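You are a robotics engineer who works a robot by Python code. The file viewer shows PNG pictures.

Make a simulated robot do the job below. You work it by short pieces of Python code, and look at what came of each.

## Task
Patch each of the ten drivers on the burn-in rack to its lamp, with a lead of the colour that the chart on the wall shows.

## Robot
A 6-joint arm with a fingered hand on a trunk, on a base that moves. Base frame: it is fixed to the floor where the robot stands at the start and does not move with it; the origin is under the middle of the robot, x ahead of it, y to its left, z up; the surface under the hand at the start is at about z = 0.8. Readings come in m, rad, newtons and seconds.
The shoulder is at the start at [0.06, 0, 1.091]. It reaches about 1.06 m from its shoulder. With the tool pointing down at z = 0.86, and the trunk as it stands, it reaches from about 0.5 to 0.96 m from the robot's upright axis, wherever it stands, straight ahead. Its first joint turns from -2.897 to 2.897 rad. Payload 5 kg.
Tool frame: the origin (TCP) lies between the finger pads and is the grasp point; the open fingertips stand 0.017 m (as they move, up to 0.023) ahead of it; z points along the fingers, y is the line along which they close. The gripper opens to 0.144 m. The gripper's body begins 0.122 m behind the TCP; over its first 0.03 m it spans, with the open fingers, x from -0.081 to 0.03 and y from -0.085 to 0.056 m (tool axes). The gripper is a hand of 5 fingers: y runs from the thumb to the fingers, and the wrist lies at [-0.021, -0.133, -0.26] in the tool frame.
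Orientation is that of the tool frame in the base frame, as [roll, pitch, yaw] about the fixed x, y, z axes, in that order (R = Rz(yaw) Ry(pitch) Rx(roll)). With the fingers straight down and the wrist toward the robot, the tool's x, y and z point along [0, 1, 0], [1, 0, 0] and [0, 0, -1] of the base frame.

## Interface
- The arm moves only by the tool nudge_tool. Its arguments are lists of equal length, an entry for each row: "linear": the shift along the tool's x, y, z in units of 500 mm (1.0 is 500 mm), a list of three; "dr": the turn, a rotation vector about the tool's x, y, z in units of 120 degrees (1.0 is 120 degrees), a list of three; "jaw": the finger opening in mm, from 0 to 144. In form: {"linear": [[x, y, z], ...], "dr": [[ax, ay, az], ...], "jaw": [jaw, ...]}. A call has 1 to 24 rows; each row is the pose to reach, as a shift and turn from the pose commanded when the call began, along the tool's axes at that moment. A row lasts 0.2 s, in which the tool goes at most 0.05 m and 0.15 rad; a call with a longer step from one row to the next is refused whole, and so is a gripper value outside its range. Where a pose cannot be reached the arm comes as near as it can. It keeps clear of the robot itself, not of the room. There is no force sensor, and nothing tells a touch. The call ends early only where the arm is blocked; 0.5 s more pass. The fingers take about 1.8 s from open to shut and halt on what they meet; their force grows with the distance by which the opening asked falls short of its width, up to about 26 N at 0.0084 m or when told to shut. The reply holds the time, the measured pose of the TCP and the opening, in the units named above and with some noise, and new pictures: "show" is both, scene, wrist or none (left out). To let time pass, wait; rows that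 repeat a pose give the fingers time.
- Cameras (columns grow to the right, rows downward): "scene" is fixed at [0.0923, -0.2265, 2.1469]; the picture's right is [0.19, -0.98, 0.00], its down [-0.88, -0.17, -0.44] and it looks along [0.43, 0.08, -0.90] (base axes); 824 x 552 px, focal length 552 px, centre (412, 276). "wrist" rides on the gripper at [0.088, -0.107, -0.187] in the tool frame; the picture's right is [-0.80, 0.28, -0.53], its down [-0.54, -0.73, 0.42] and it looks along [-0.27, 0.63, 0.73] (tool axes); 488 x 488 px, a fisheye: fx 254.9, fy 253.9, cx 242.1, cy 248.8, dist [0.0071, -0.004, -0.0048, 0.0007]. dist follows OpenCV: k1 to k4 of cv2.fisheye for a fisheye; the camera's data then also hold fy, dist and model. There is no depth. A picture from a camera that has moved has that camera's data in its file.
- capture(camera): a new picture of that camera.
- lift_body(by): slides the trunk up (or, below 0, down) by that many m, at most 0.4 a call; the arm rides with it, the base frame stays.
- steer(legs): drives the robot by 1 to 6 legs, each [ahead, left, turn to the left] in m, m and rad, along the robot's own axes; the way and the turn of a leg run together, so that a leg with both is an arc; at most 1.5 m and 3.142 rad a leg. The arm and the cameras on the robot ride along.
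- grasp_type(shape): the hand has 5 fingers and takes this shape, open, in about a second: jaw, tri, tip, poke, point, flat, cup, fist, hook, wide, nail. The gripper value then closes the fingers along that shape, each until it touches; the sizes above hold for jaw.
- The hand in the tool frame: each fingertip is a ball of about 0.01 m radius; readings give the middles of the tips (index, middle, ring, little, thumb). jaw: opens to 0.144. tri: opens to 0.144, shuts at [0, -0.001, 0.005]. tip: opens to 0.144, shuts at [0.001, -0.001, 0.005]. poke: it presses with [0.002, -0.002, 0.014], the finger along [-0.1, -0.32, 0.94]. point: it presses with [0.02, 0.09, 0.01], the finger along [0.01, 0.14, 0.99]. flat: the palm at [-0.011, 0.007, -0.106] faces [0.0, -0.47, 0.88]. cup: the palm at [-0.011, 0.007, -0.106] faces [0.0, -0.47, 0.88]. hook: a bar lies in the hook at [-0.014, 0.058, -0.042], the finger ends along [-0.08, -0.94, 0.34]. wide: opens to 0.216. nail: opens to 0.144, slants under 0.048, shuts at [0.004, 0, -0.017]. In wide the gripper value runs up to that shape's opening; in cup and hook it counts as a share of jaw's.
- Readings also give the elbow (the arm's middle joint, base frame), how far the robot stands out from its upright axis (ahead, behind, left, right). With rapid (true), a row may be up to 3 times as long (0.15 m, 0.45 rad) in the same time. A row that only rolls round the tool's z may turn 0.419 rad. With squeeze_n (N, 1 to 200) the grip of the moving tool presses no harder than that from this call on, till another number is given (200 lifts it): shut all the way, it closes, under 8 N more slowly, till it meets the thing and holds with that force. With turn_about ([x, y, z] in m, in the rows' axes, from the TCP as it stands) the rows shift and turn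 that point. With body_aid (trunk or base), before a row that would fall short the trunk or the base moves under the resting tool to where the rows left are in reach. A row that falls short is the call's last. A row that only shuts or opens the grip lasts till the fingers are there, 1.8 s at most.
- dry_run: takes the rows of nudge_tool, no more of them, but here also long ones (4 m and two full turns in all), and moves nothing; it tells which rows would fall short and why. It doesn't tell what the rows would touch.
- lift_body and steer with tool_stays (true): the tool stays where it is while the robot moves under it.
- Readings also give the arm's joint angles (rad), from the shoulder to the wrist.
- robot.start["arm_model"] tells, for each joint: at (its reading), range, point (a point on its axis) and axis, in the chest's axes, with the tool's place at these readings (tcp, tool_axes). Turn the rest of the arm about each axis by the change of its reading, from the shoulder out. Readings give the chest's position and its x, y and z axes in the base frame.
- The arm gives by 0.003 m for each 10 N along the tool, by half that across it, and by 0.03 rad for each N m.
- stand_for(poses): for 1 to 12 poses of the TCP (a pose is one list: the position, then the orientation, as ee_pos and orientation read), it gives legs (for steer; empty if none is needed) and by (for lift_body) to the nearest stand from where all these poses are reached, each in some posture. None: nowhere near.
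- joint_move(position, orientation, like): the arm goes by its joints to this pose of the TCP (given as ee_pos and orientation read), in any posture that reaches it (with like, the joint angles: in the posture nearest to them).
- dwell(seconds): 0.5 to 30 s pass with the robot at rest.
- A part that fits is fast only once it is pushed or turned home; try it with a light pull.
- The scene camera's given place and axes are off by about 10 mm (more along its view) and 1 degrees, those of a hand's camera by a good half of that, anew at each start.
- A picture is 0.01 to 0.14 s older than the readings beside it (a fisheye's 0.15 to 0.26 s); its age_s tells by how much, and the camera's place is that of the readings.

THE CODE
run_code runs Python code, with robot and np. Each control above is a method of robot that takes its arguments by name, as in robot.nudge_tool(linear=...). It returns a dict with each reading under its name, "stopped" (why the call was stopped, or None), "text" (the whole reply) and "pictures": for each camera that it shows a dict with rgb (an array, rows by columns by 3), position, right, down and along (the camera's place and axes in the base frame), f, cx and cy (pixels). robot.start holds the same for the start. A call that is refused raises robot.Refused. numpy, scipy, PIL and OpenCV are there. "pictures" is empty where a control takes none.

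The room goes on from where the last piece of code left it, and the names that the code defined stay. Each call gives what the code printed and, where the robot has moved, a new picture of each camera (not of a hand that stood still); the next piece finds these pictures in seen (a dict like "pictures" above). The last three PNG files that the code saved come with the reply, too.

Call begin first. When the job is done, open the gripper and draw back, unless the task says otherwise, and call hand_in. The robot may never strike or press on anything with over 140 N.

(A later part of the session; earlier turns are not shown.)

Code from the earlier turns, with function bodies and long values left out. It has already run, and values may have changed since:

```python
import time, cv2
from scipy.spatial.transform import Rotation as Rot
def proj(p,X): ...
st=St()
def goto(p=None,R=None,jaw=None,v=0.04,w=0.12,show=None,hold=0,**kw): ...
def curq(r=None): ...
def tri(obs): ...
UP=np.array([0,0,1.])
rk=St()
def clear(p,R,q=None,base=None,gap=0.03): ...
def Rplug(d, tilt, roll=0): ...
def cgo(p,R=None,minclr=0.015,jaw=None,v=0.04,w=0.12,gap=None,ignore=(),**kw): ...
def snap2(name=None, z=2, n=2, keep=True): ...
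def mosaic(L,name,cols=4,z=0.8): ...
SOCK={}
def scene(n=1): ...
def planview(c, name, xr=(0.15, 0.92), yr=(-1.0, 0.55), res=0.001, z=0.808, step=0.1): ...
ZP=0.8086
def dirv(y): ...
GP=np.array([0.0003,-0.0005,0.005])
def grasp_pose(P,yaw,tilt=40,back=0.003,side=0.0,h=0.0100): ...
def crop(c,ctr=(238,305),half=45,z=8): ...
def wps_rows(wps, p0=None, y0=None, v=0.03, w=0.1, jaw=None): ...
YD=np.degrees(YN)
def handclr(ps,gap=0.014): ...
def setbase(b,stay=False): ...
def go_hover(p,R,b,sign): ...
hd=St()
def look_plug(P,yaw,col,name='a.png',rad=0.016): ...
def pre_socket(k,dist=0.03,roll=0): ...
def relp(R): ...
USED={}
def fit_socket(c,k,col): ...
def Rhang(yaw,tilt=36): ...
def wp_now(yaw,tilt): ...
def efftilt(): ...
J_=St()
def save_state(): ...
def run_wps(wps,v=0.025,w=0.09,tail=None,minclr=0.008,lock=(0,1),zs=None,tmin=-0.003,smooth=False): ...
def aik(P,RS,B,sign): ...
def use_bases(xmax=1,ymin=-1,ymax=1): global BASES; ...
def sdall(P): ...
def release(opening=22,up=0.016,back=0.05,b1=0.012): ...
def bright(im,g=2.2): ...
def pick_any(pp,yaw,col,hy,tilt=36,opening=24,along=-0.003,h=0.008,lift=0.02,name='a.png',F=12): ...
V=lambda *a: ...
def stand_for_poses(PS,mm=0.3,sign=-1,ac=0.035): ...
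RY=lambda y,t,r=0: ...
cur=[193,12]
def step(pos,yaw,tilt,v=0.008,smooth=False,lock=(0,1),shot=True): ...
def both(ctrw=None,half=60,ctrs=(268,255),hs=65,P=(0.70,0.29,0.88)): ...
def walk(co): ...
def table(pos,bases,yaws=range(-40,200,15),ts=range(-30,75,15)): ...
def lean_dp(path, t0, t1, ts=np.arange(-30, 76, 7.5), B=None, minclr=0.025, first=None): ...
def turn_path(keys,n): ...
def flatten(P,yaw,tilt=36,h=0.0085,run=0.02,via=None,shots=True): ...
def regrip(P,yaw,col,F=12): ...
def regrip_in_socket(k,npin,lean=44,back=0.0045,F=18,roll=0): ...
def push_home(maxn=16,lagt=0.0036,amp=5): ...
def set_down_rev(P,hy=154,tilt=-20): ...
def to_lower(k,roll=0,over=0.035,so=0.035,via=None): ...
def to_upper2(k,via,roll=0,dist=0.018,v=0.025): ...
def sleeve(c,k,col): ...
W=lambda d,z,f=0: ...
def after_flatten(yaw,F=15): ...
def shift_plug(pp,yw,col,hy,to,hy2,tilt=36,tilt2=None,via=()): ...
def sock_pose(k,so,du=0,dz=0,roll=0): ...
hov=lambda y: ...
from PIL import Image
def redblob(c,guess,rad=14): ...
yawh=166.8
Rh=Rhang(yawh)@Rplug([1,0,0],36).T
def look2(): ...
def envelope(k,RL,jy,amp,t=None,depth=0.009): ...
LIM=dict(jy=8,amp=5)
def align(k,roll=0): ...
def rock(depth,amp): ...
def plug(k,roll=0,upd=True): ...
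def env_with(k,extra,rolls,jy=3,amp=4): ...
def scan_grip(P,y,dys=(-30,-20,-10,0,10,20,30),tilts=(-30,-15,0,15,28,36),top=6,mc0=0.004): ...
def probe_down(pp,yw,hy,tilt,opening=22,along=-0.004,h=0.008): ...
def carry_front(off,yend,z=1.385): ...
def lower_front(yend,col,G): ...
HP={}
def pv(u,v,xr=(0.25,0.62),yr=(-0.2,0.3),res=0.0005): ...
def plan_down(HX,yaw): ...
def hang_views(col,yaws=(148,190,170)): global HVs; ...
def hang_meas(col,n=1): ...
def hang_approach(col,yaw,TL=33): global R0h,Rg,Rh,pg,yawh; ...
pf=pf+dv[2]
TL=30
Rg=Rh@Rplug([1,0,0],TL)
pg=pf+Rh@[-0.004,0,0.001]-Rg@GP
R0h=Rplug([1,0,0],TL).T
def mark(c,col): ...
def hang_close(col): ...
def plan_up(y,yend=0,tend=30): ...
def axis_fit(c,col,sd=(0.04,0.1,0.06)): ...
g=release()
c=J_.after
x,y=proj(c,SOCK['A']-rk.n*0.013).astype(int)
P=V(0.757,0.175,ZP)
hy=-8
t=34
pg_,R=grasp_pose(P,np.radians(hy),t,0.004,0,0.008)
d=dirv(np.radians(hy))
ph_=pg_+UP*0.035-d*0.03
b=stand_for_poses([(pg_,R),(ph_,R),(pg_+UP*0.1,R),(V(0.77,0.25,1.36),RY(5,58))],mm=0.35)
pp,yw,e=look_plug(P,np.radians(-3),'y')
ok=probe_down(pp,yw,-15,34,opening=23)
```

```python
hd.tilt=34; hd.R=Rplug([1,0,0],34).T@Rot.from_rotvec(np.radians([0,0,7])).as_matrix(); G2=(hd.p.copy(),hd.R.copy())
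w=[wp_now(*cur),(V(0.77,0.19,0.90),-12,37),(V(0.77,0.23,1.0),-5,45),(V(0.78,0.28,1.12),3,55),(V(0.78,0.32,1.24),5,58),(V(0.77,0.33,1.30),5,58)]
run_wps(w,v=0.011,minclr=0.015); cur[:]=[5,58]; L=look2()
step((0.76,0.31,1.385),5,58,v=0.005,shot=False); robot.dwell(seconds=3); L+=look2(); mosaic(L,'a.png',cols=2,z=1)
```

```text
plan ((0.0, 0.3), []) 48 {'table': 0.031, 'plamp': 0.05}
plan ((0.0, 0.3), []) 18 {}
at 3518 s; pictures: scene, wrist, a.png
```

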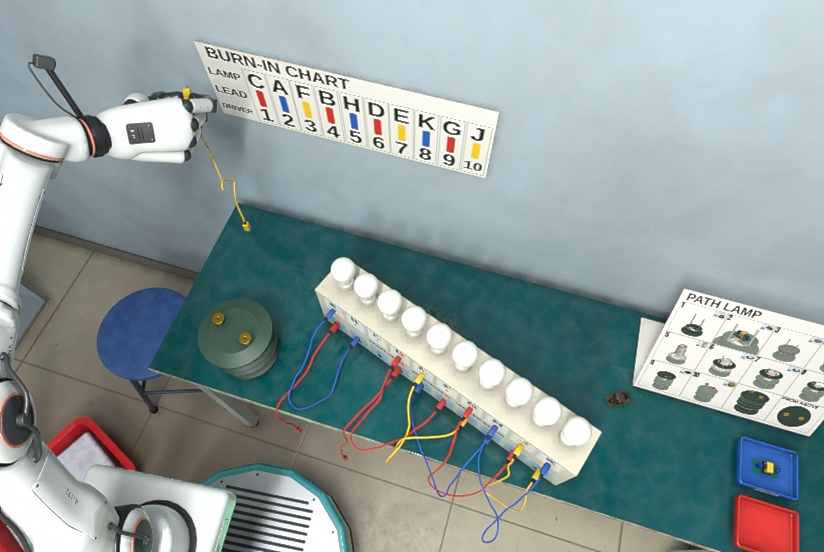

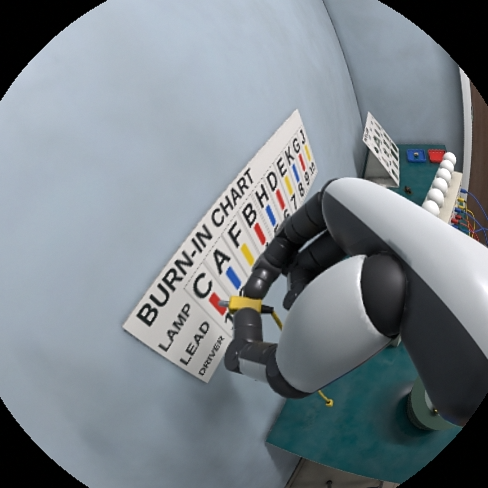

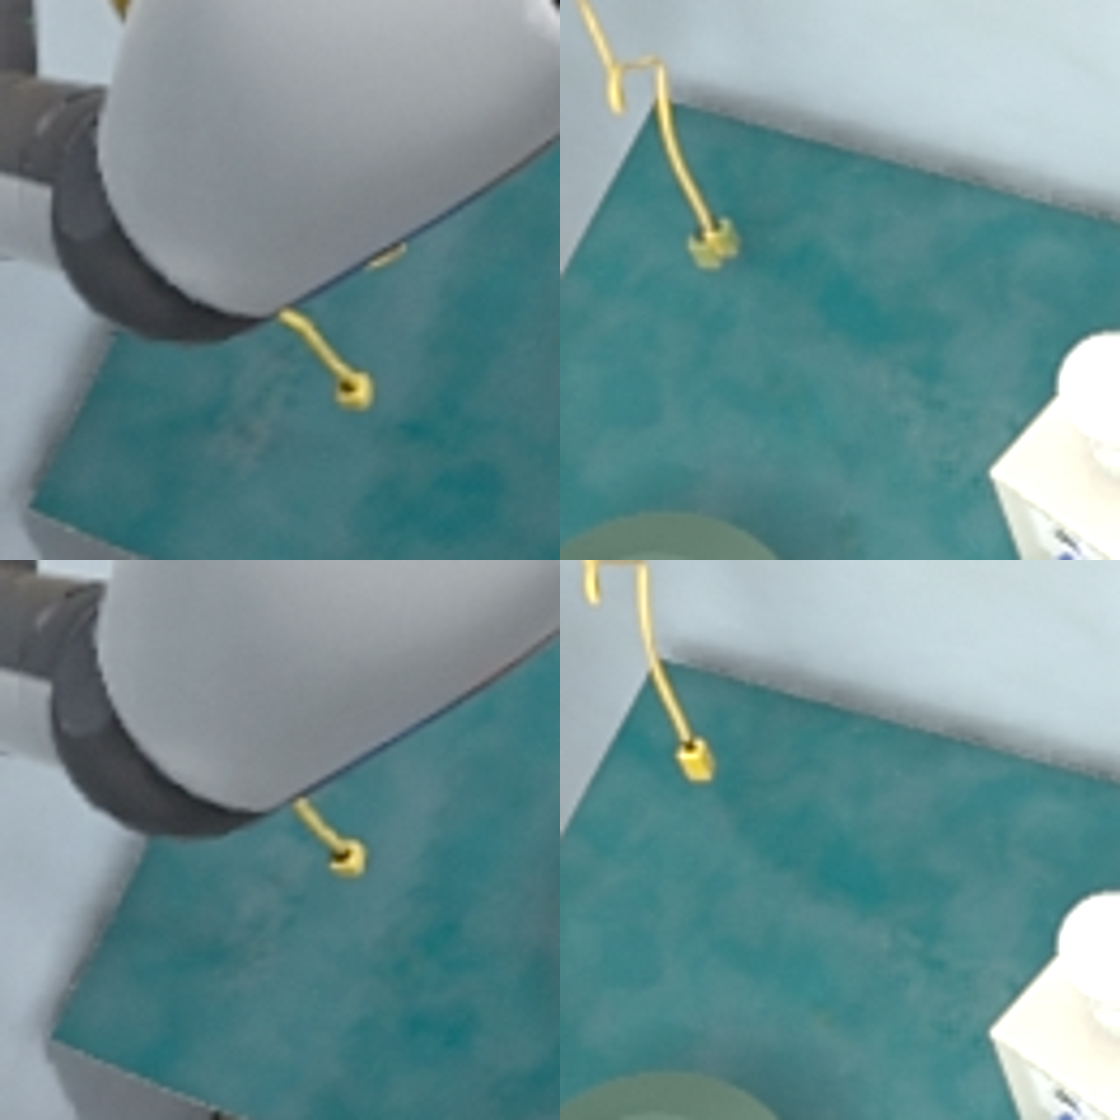

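```python
robot.dwell(seconds=2); S=scene(1); c=snap2(n=1); Image.fromarray(crop(S,(228,185),half=55,z=9)).save('s.png')
def blob(c,col,g,rad=10):
    im=c['rgb'].astype(float); r_,g_,b_=im[...,0],im[...,1],im[...,2]
    m={'y':(r_>1.6*b_)&(g_>1.4*b_)&(r_>70),'r':(r_>1.8*g_)&(r_>50),'b':(b_>1.8*r_)&(b_>1.25*g_)}[col]
    m=cv2.morphologyEx(m.astype(np.uint8),cv2.MORPH_OPEN,np.ones((4,4),np.uint8))>0; Y,X=np.nonzero(m); k=np.hypot(X-g[0],Y-g[1])<rad
    return np.array([X[k].mean()-0.5,Y[k].mean()-0.5])
X,res=tri([(S,blob(S,'y',(247,227))),(c,blob(c,'y',(329,403)))]); print(X,res,X-st.p)
```

```text
[nan nan nan] [array([nan, nan]), array([nan, nan])] [nan nan nan]
at 3526 s; pictures: scene, wrist, s.png
```

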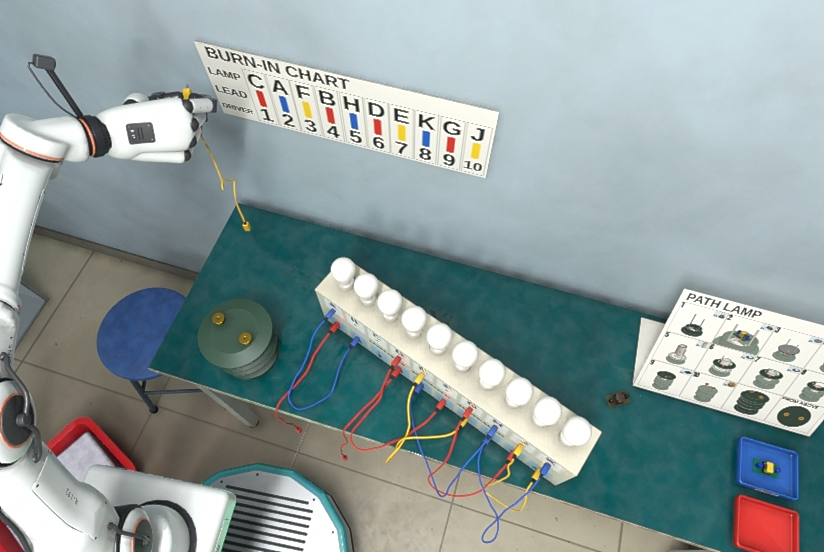

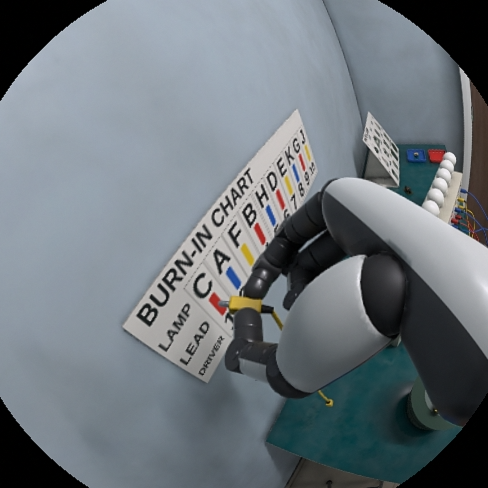

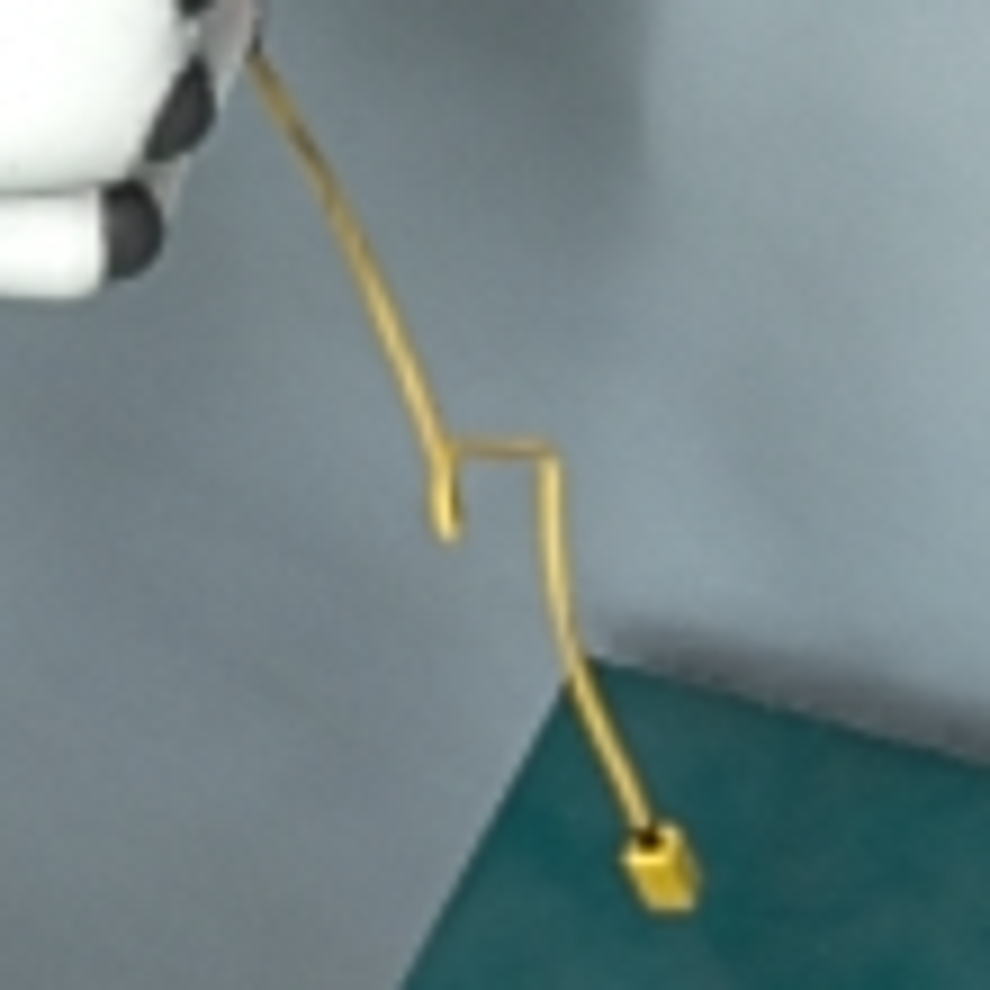

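```python
X,res=tri([(S,np.array([246.1,225.9])),(c,np.array([329.,403.]))]); print(X,res,X-st.p)
for z in (1.40,1.43,1.46):
    print(z,[aik(V(x,y,z),RY(0,58),V(*bb)[None],-1)[1][0].round(2) for x,y,bb in ((0.7,0.19,(-0.2,0.15,0,1.16)),(0.58,0.15,(-0.2,0.15,0,1.16)),(0.45,0.1,(-0.2,0.15,0,1.16)),(0.45,0.1,(-0.38,0.18,0,1.16)),(0.28,0.03,(-0.38,0.18,0,1.16)))])
```

```text
[0.7363 0.3086 0.9734] [array([-0.2,  0.2]), array([-0.1, -0.2])] [-0.0237 -0.0014 -0.4116]
1.4 [np.float64(0.36), np.float64(0.48), np.float64(0.5), np.float64(0.46), np.float64(0.49)]
1.43 [np.float64(0.3), np.float64(0.43), np.float64(0.45), np.float64(0.4), np.float64(0.42)]
1.46 [np.float64(0.16), np.float64(0.38), np.float64(0.4), np.float64(0.33), np.float64(0.35)]
at 3526 s; pictures: none, as the robot has not moved
```

```python
run_wps([wp_now(*cur),(V(0.69,0.20,1.41),5,58)],v=0.011,smooth=True); setbase(V(-0.2,0.15,0,1.16),True); robot.dwell(seconds=2)
carry_front(0.024,0.07,z=1.41); print(st.p)
def lower_front(yend,col,G,x0=0.27):
    w=[wp_now(*cur),(V(x0,yend,1.30),0,55),(V(x0,yend,1.15),0,50),(V(0.30,yend,1.03),0,40),(V(0.36,yend-0.01,0.98),0,37)]
    run_wps(w,v=0.016); cur[:]=[0,37]
    hd.p,hd.R=G; hd.tilt=efftilt(); c=snap2(n=2); return axis_fit(c,col)
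p,R=lower_front(0.07,'y',G2)
```

```text
plan ((0.0, 0.3), []) 13 {}
  tool moved by [0.002  0.0031 0.0005] base [-0.1977  0.1524 -0.0002  1.1734]
plan ((0.02, 0.3), []) 26 {}
  tool moved by [ 0.0013 -0.0012 -0.0016] base [-0.3782  0.1801 -0.0003  1.1736]
plan ((0.0, 0.3), []) 14 {}
[0.259 0.07  1.41 ]
plan ((0.63, 0.2), []) 30 {}
0 [ 0.0063 -0.0023 -0.0117] [-1.9  0.3  9.6] 1.23
-8 [ 0.0061 -0.0025 -0.0112] [-2.2 -1.   7.5] 1.25
8 [ 0.0062 -0.0023 -0.012 ] [-1.6  4.1  8.7] 1.26
at 3566 s; pictures: scene, wrist, a.png
```

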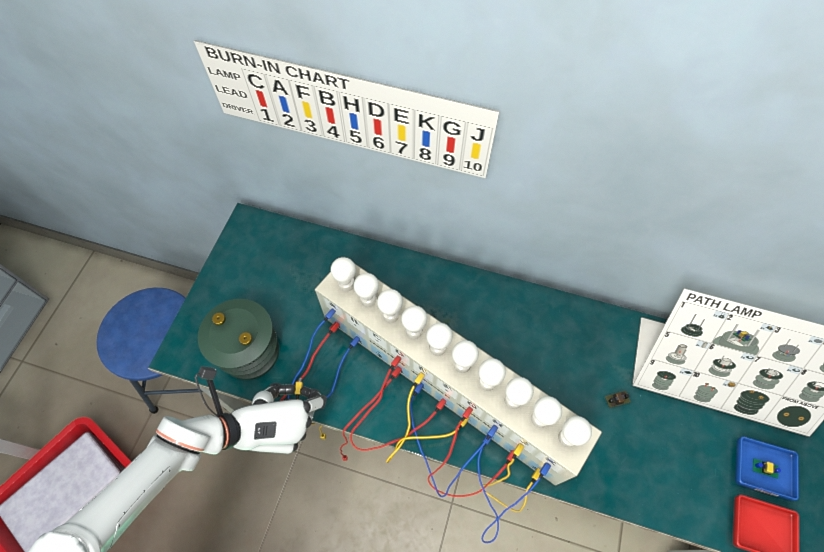

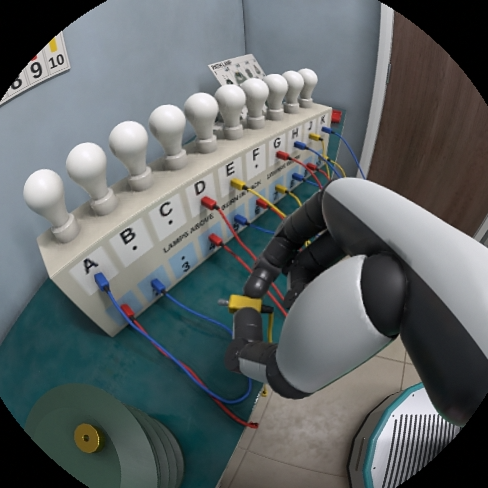

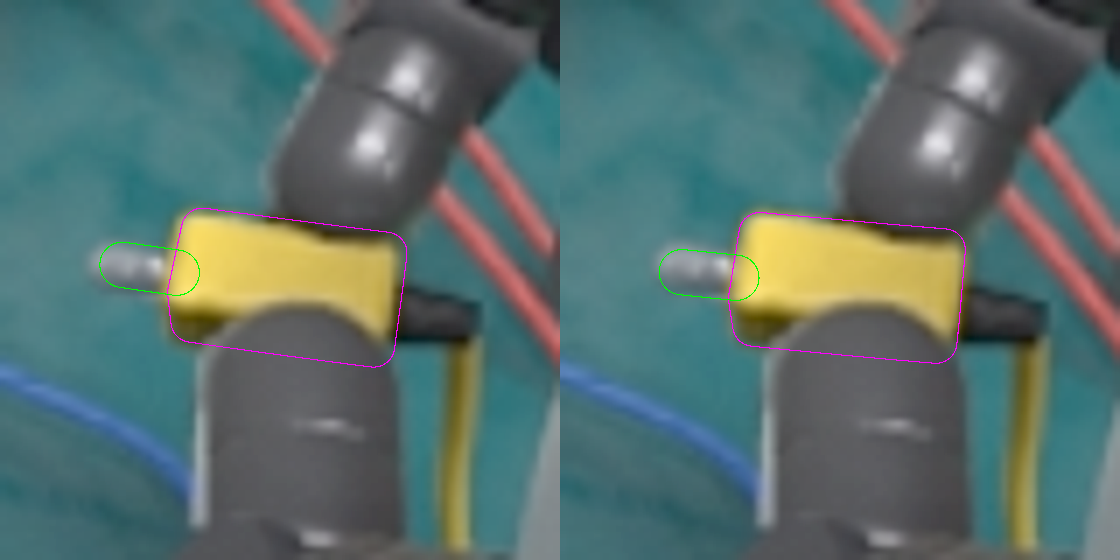

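```python
hd.p=np.array([0.0063,-0.0023,-0.0118]); hd.tilt=33.5; hd.R=Rplug([1,0,0],33.5).T@Rot.from_rotvec(np.radians([-1,0,6])).as_matrix(); t=hd.tilt; use_bases(xmax=-0.1)
for RL in (2,4,6):
    for jy in (3,6): print(RL,jy,envelope('3',RL,jy,3.5)[0],envelope('3',RL,jy,0,depth=-0.015)[0])
RL=4; env,PS=envelope('3',RL,3,7)
p1=pre_socket('3',0.035,RL)[0]; p=pre_socket('3',0.018,RL)[0]
w=[wp_now(*cur),(V(0.43,0.01,0.92),-5,t,4),(p1+UP*0.03,-16,t,RL),(p,YD,t,RL)]
b=stand_for_poses(PS+[(x[0],RY(*x[1:])) for x in w[1:]],mm=0.3); print(handclr(wps_rows([tuple(x)+(0,)*(4-len(x)) for x in w],v=0.01,w=0.09)))
```

```text
2 3 {'table': 0.034, 'rack': 0.007, 'lamps': 0.022, 'plamp': 0.018, 'plugs': 0.008} {'table': 0.04, 'rack': 0.033, 'plamp': 0.029, 'plugs': 0.017}
2 6 {'table': 0.034, 'rack': 0.005, 'lamps': 0.017, 'plamp': 0.013, 'plugs': 0.01} {'table': 0.04, 'rack': 0.032, 'plamp': 0.023, 'plugs': 0.018}
4 3 {'table': 0.033, 'rack': 0.007, 'lamps': 0.023, 'plamp': 0.026, 'plugs': 0.006} {'table': 0.039, 'rack': 0.033, 'plamp': 0.036, 'plugs': 0.017}
4 6 {'table': 0.033, 'rack': 0.005, 'lamps': 0.018, 'plamp': 0.021, 'plugs': 0.008} {'table': 0.039, 'rack': 0.032, 'plamp': 0.031, 'plugs': 0.019}
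6 3 {'table': 0.031, 'rack': 0.007, 'lamps': 0.023, 'plamp': 0.033, 'plugs': 0.004} {'table': 0.038, 'rack': 0.033, 'plamp': 0.044, 'plugs': 0.016}
6 6 {'table': 0.031, 'rack': 0.005, 'lamps': 0.019, 'plamp': 0.028, 'plugs': 0.006} {'table': 0.038, 'rack': 0.032, 'plamp': 0.038, 'plugs': 0.019}
stand [-0.25  0.2   0.    1.16] 0.36
{'table': 0.039, 'rack': 0.036, 'lamps': 0.067, 'plamp': 0.043, 'wall': 0.339, 'sheet': 0.634, 'plugs': 0.014}
at 3566 s; pictures: none, as the robot has not moved
```

```python
LIM.update(jy=6,amp=3.5); setbase(b,True); w[0]=wp_now(*cur)
run_wps(w,v=0.010,tail=[pre_socket('3',-0.012,RL)[0]],minclr=0.008); cur[:]=[YD,t]
goto(jaw=0,hold=3,squeeze_n=20); c=snap2(n=2); p,R=axis_fit(c,'y',sd=(0.04,0.04,0.1))
```

```text
tool moved by [-0.0003  0.0011 -0.0005] base [-0.2487  0.199   0.0013  1.1744]
plan ((0.06, 0.3), []) 24 {'table': 0.039, 'rack': 0.036, 'plamp': 0.043, 'plugs': 0.014}
0 [ 0.0054 -0.0022 -0.0109] [-0.7  1.  10.8] 1.00
-8 [ 0.0054 -0.0024 -0.0101] [-1.9 -5.5 10.6] 1.02
8 [ 0.0057 -0.0026 -0.0124] [-0.6  6.8 10.3] 0.99
at 3582 s; pictures: scene, wrist, a.png
```

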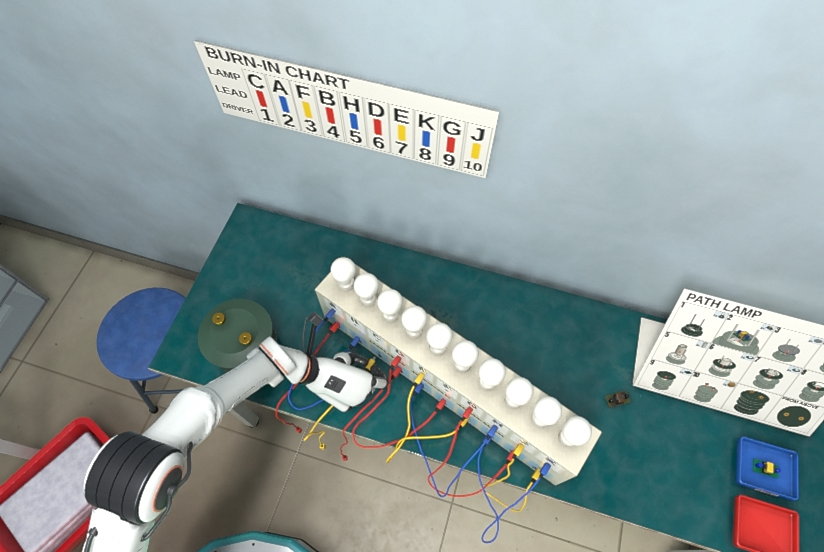

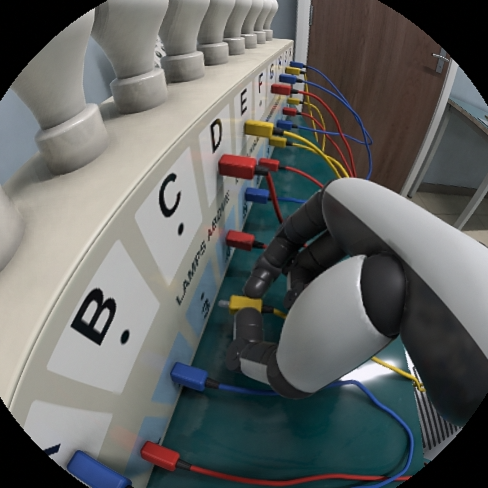

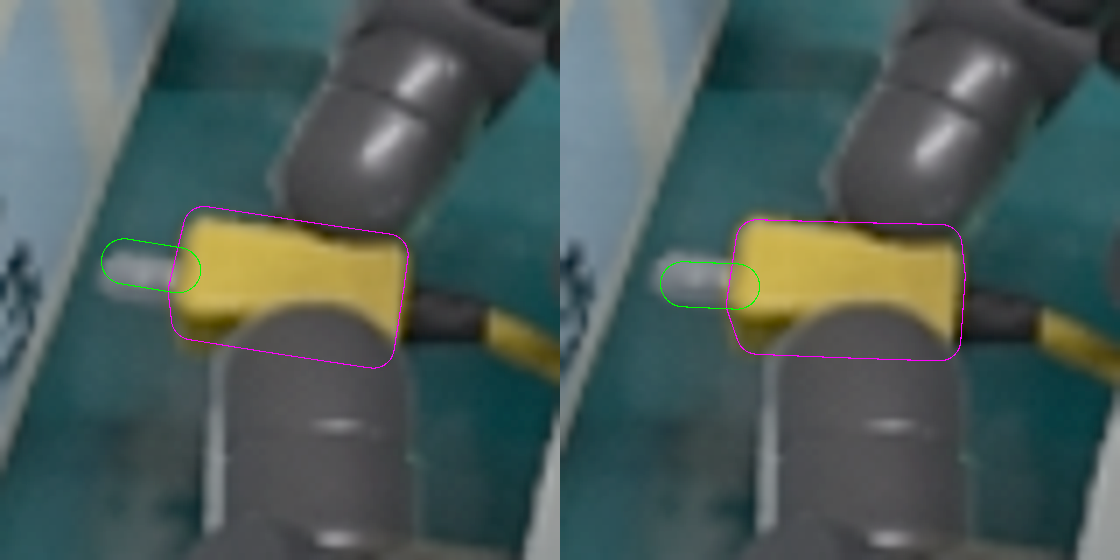

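```python
hd.p=np.array([0.0054,-0.0022,-0.011]); hd.tilt=34; hd.R=Rplug([1,0,0],34).T@Rot.from_rotvec(np.radians([-0.7,0,8.5])).as_matrix()
print(plug('3',RL,upd=False))
```

```text
{'table': 0.039, 'rack': 0.009, 'plugs': 0.008}
3 pin(u,n,z) [ -1.4 -17.4  -1. ] yaw,pitch [-10.2  -0.2] slip 0.0 fit 1.02 dots 4 lag -0.5
3 pin(u,n,z) [ -0.9 -11.7   0.6] yaw,pitch [-5.6  0. ] slip -0.1 fit 0.97 dots 4 lag -0.1
3 pin(u,n,z) [-1.  -6.2  0.6] yaw,pitch [-6.   0.3] slip -0.1 fit 0.93 dots 3 lag 0.5
(0, 0) 3 pin(u,n,z) [-0.4 -1.1  0.4] yaw,pitch [-7.1  0.6] slip -0.5 fit 0.82 dots 2 lag 1.5
mouth True
  d 3.8 gap 5.8 3 pin(u,n,z) [-0.2  1.3 -0. ] yaw,pitch [-5.4  0.5] slip -1.2 fit 0.77 dots 2 lag 1.1
  d 5.4 gap 5.9 3 pin(u,n,z) [-0.3  1.8 -0.2] yaw,pitch [-6.5  0.7] slip -1.6 fit 0.79 dots 2 lag 2.6
  d 7.0 gap 6.1 few dots 1
3 pin(u,n,z) [ 0.3  3.1 -0.5] yaw,pitch [-5.   0.3] slip -2.3 fit 0.73 dots 0 lag 1.8
  d 8.6 gap 6.1 few dots 1
3 pin(u,n,z) [-0.1  4.9 -0.1] yaw,pitch [-5.6  0.4] slip -2.6 fit 0.77 dots 0 lag 0.9
  d 10.2 gap 6.1 few dots 1
3 pin(u,n,z) [ 0.4  6.2 -0.5] yaw,pitch [-4.8  0.5] slip -2.9 fit 0.75 dots 0 lag 1.4
  d 11.4 gap 6.3 few dots 1
3 pin(u,n,z) [ 0.1  6.7 -0.3] yaw,pitch [-3.8 -0.1] slip -3.1 fit 0.73 dots 0 lag 1.8
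  d 12.6 gap 6.4 few dots 1
3 pin(u,n,z) [-0.   6.3  0.2] yaw,pitch [-3.7  0.2] slip -3.6 fit 0.75 dots 0 lag 3.1
pull few dots 1
3 pin(u,n,z) [ 0.5  4.8 -0.2] yaw,pitch [-2.1  0.3] slip -2.1 fit 0.77 dots 0 lag -2.8
came back on the pull
False
at 3624 s; pictures: scene, wrist, a.png
```

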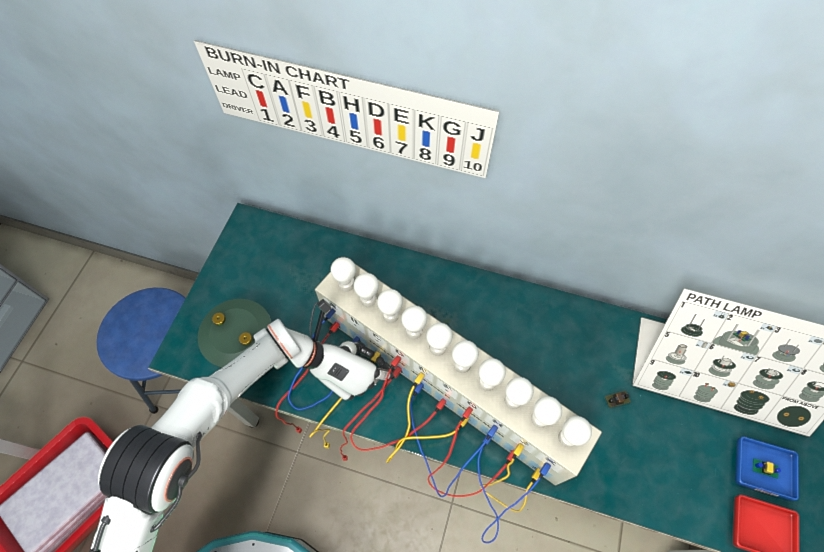

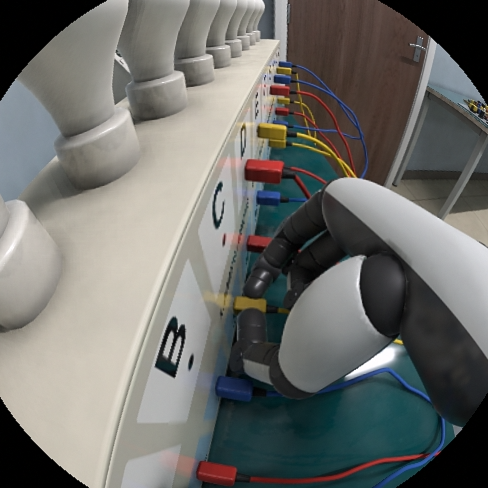

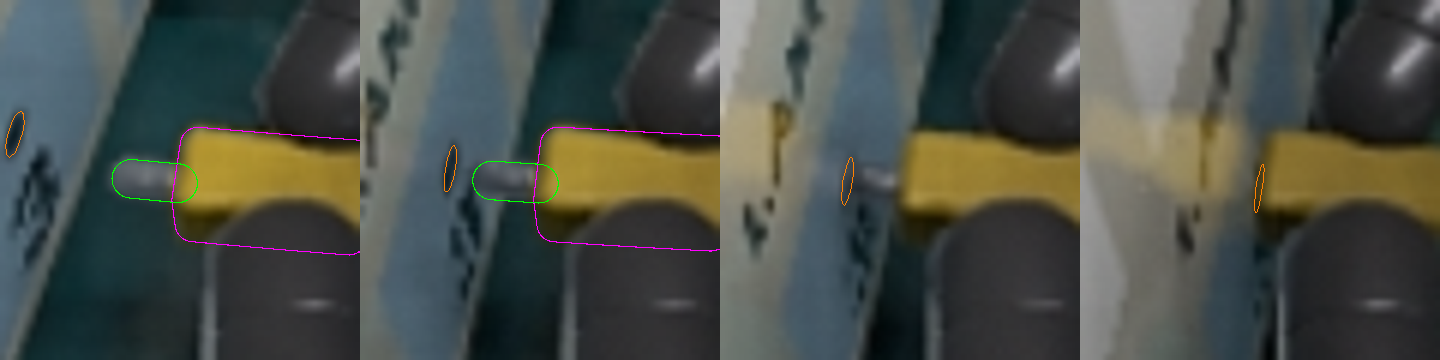

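```python
g=release(opening=20); c=J_.after; x,y=proj(c,SOCK['3']-rk.n*0.013).astype(int); print(g)
for k in ['1','2','4','D']: fit_socket(c,k,USED[k])
mosaic([J_.ims[-1],crop(c,(x,y),half=30,z=6)],'a.png',cols=2,z=1.6); save_state()
```

```text
{'rack': 0.02, 'plugs': 0.013}
3 gap to face 0.7 mm roll,pitch,yaw [ 2.7 -3.6  3. ] fit 0.83 dots ['B', 'C', 'F']
0.0007036881711582361
1 gap to face -0.1 mm roll,pitch,yaw [-10.2 -10.3  -1.2] fit 1.37 dots ['B', 'C', 'F']
2 gap to face 1.0 mm roll,pitch,yaw [21.2 -2.6 -0.9] fit 0.89 dots ['B', 'C', 'F']
4 gap to face 0.8 mm roll,pitch,yaw [-2.  -2.9  1.6] fit 0.88 dots ['B', 'C', 'F']
D gap to face 0.9 mm roll,pitch,yaw [-1.5  1.8 -2.6] fit 0.88 dots ['B', 'C', 'F']
at 3629 s; pictures: scene, wrist, a.png
```

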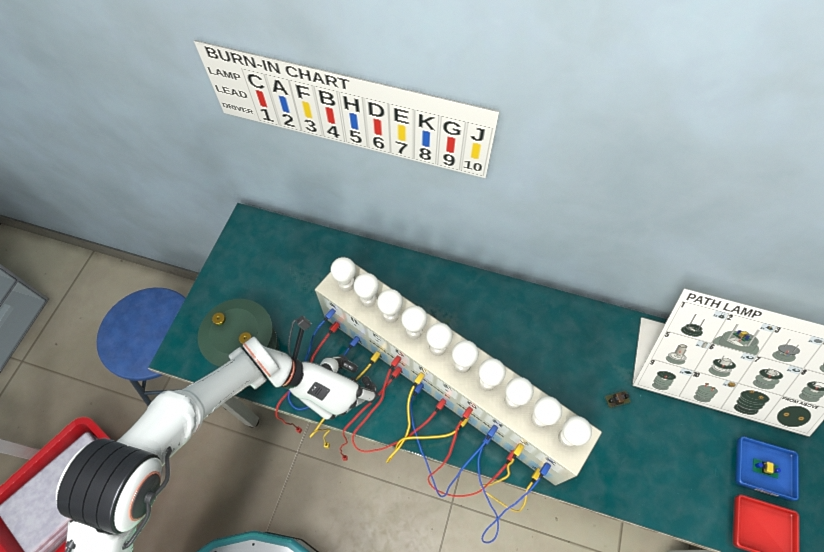

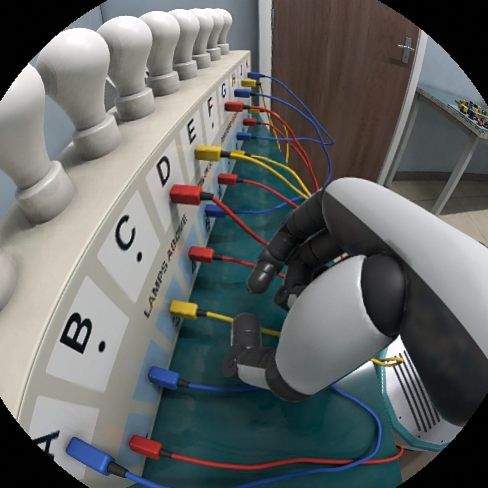

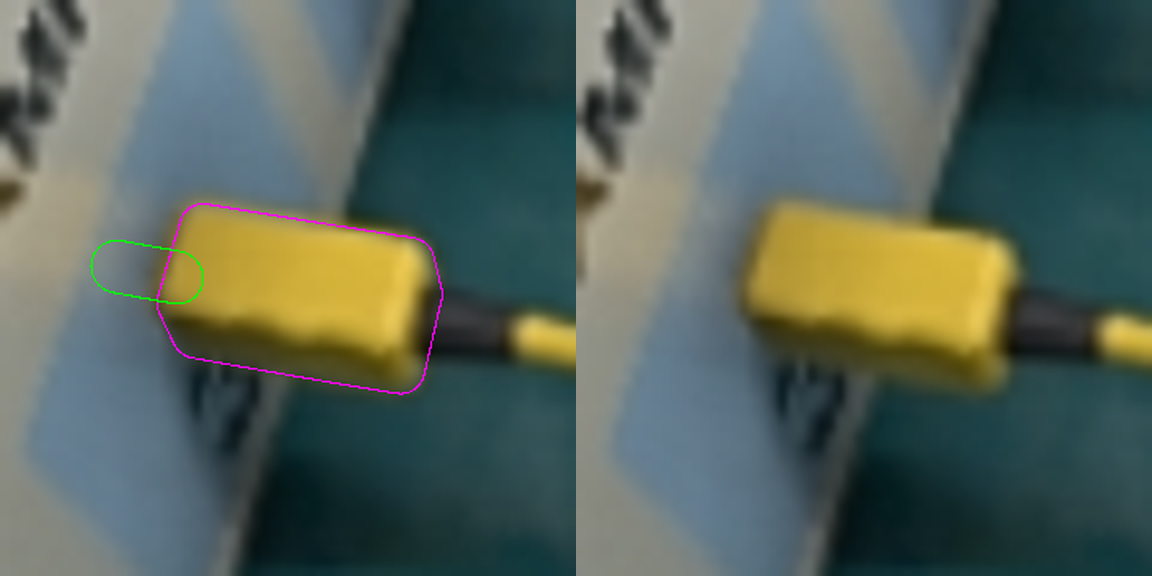

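```python
cgo(st.p+UP*0.08,minclr=0.01,v=0.015); cgo(st.p+UP*0.06-rk.n*0.03,RY(-5,36,0),minclr=0.02,v=0.02); cur[:]=[-5,36]
use_bases(xmax=-0.3); setbase(V(-0.4,0.15,0,1.16),True); run_wps([wp_now(*cur),(V(0.25,0.04,1.0),10,30),(V(0.16,0.06,0.95),50,10)],v=0.02); cur[:]=[50,10]; robot.dwell(seconds=1)
c=snap2(n=2); S=scene(2); planview(S,'s.png',xr=(0.22,0.62),yr=(-0.35,0.25),res=0.0005,step=0.05); Image.fromarray(bright(c['rgb'],1.6)).resize((976,976),Image.BICUBIC).save('a.png')
```

```text
tool moved by [ 0.0004 -0.0001  0.0009] base [-0.3992  0.15   -0.0003  1.1738]
plan ((1.27, 0.3), [(0, [-0.45, 0.0, 0.0, 1.16])]) 22 {}
  tool moved by [-0.0015  0.0005 -0.0001] base [-0.4513  0.0019 -0.0003  1.1743]
at 3648 s; pictures: scene, wrist, s.png, a.png
```

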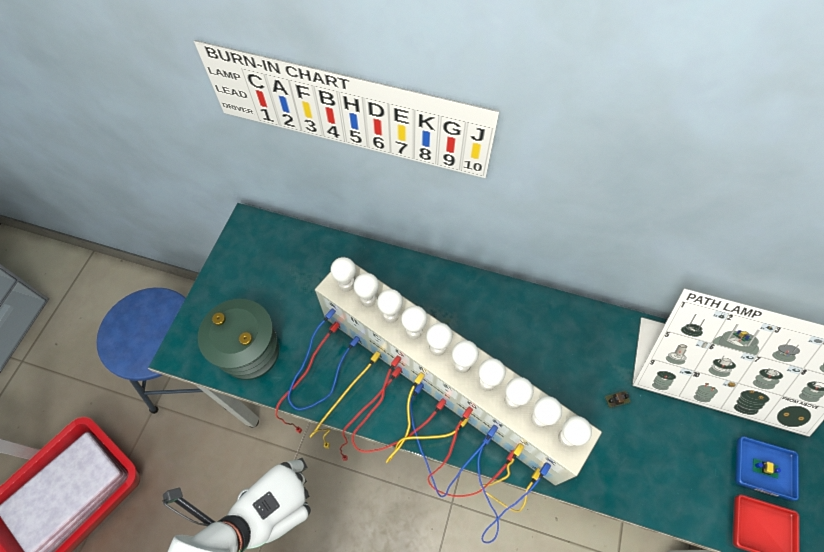

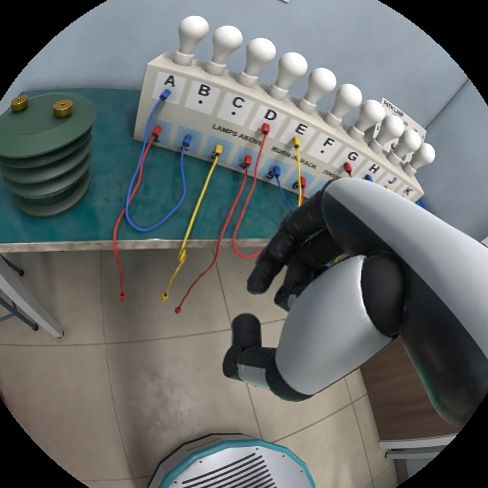

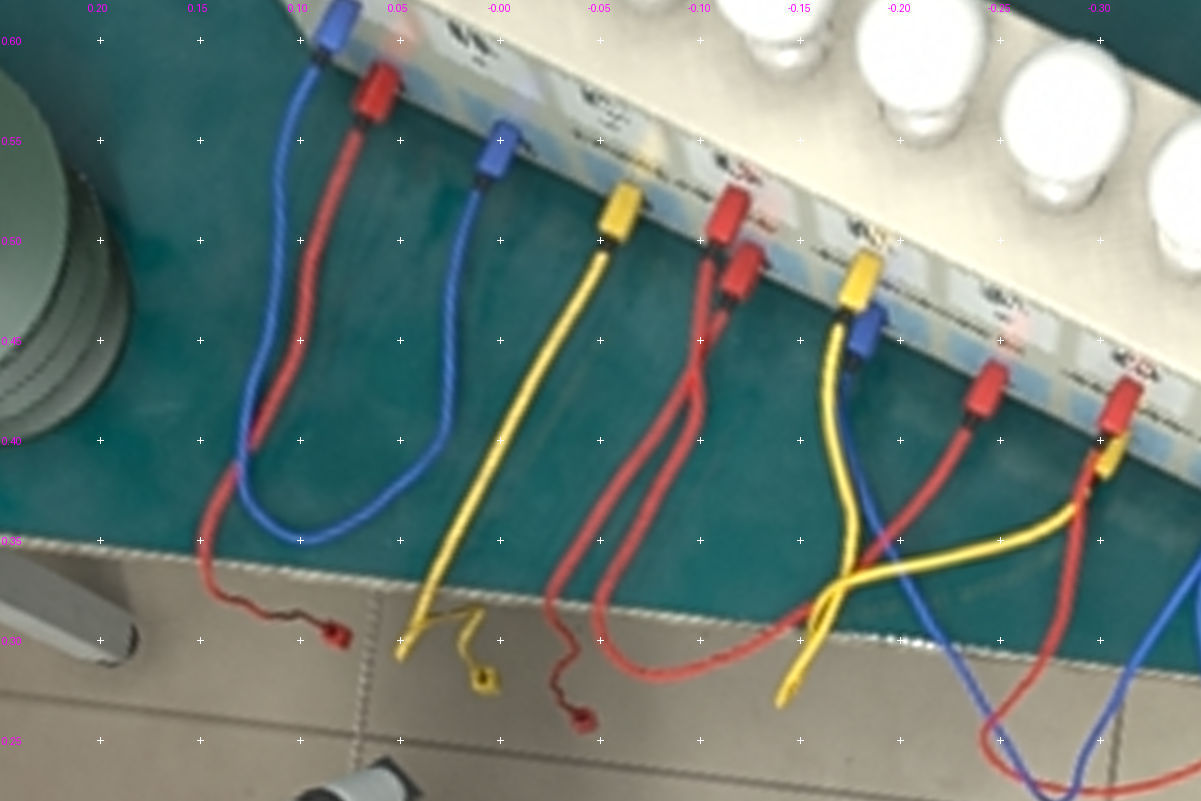

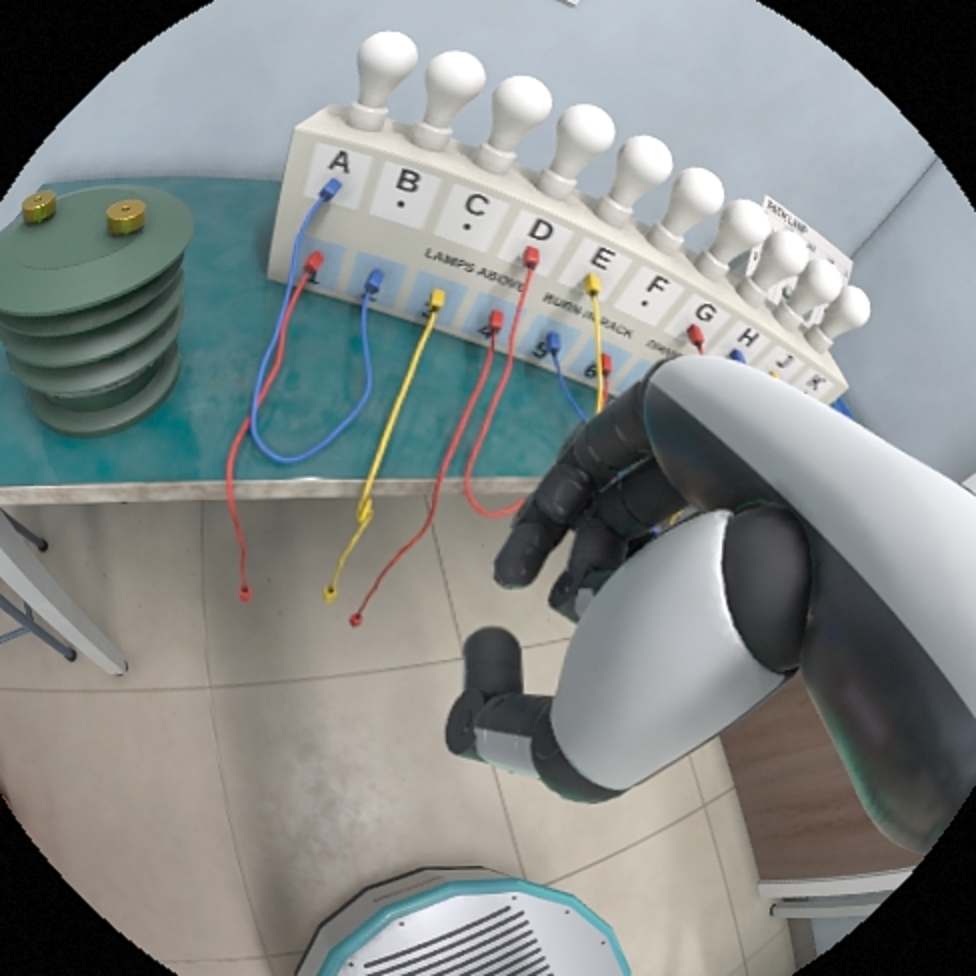

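```python
def pv(u,v,xr=(0.22,0.62),yr=(-0.35,0.25),res=0.0005): return proj(S,V(xr[1]-v*res,yr[1]-u*res,0.808))
for k,a,b_ in (('1',(337,635),(245,594)),('3',(486,680),(330,594)),('4',(583,720),(355,620))):
    X,res=tri([(S,pv(*a)),(c,np.array(b_)/2-0.5)]); HP[k]=X; print(k,X,res)
HX=HP['3']; goto(jaw=23,hold=1)
w=plan_down(HX,170); run_wps(w,v=0.025,minclr=0.02); cur[:]=[170,-54]; robot.dwell(seconds=1)
res=hang_views('y')
```

```text
1 [0.3415 0.1404 0.5518] [array([0. , 0.4]), array([-0.2, -0.3])]
3 [0.3098 0.0455 0.589 ] [array([-0. ,  0.3]), array([-0.1, -0.2])]
4 [0.2984 0.0023 0.4969] [array([-0.1,  0.1]), array([ 0. , -0.1])]
[(0.01, 7), (0.02, 1), (0.03, 5), (0.04, 11), (0.05, 8), (0.1, 6), (0.17, 2), (0.19, 0), (2.14, 4), (2.24, 10), (2.34, 9), (2.59, 3)]
plan ((0.01, 0.3), []) 41 {}
plan ((0.0, 0.3), []) 5 {'table': 0.052}
plan ((0.0, 0.3), []) 9 {'table': 0.055}
plan ((0.0, 0.3), []) 4 {}
0.79 [0.3137 0.0455 0.5802] face -174 axis [ 0.    0.01 -1.  ] dv 2.2
1.72 [0.3242 0.0485 0.5767] face 127 axis [-0.08  0.   -1.  ] dv 5.6
0.78 [0.3126 0.0453 0.5806] face -174 axis [ 0.01  0.01 -1.  ] dv 1.5
0.93 [0.3111 0.0454 0.5816] face 95 axis [-0.03  0.   -1.  ] dv 2.6
0.92 [0.3116 0.0453 0.5813] face 95 axis [-0.03  0.   -1.  ] dv 1.7
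at 3671 s; pictures: scene, wrist, a.png
```

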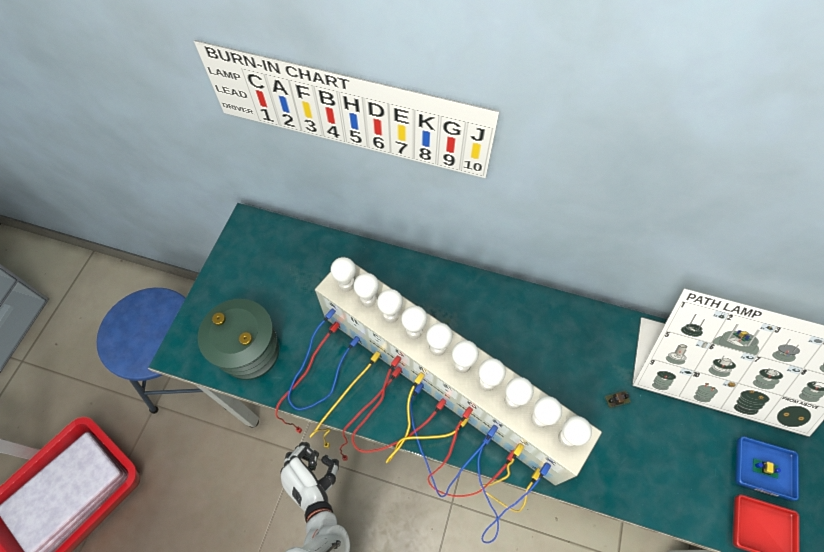

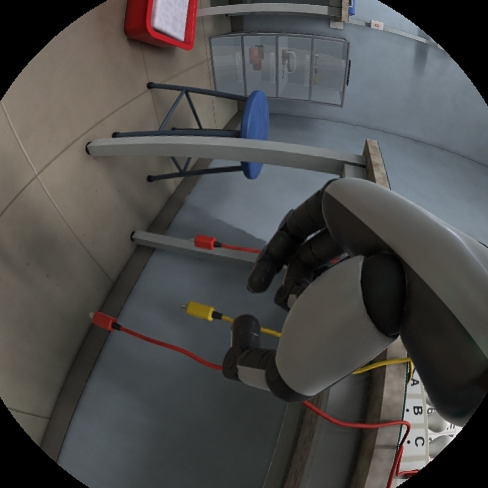

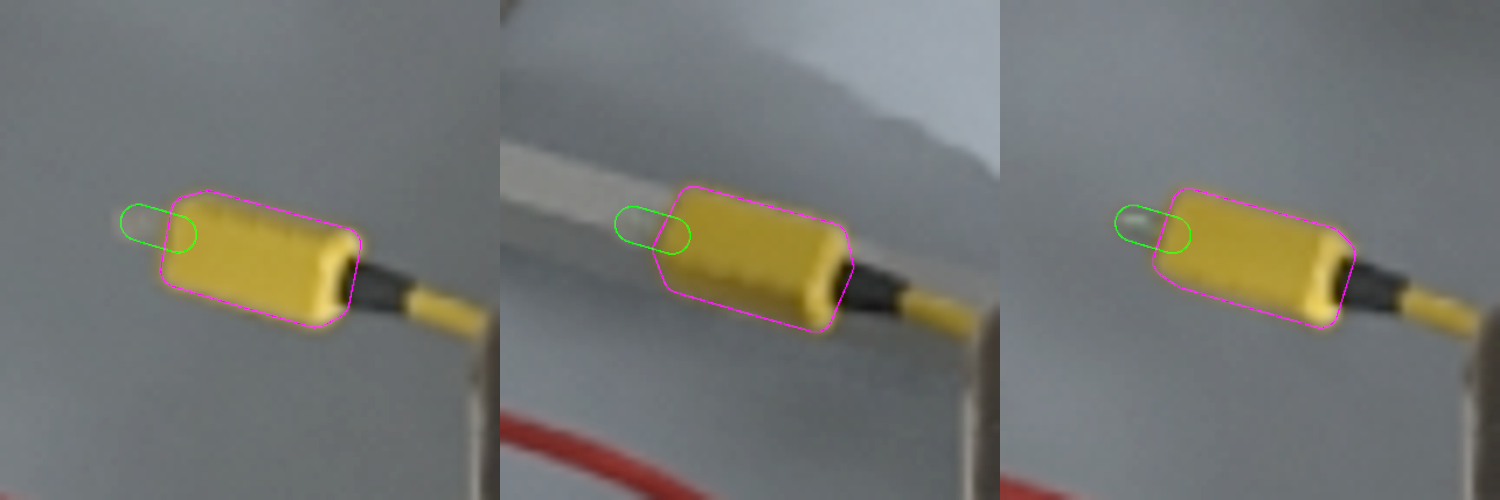

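```python
def hang_approach(col,yaw,TL_=31,dz=0.001):
    global Rh,Rg,pg,R0h,yawh,TL
    TL=TL_; yawh=yaw; Rh=Rhang(yaw)@Rplug([1,0,0],36).T; Rg=Rh@Rplug([1,0,0],TL); pg=pf+Rh@[-0.004,0,dz]-Rg@GP; R0h=Rplug([1,0,0],TL).T; hd.col=col; hd.tilt=TL
    print({a:b for a,b in clear(pg,Rg,gap=0.023).items() if b<0.08}); goto(jaw=23,hold=1,squeeze_n=5)
    run_wps([wp_now(*cur),(pg+Rh[:,2]*0.028,yaw,TL-90)],v=0.008,tail=[pg]); cur[:]=[yaw,TL-90]; robot.dwell(seconds=1.5); ims=[]
    for d in (0.006,0.0):
        goto(pg+Rh[:,2]*d,v=0.002,hold=2); robot.dwell(seconds=1.5); ims.append(mark(snap2(n=1),col))
    for j in (18,14):
        goto(jaw=j,hold=4,squeeze_n=5); robot.dwell(seconds=1); ims.append(mark(snap2(n=1),col))
    mosaic(ims,'a.png',cols=4,z=1)
e,pf,Rf,dv=res[2]; pf=pf+dv[2]; hang_approach('y',184,32)
```

```text
{'table': 0.062}
plan ((0.01, 0.3), []) 7 {}
at 3692 s; pictures: scene, wrist, a.png
```

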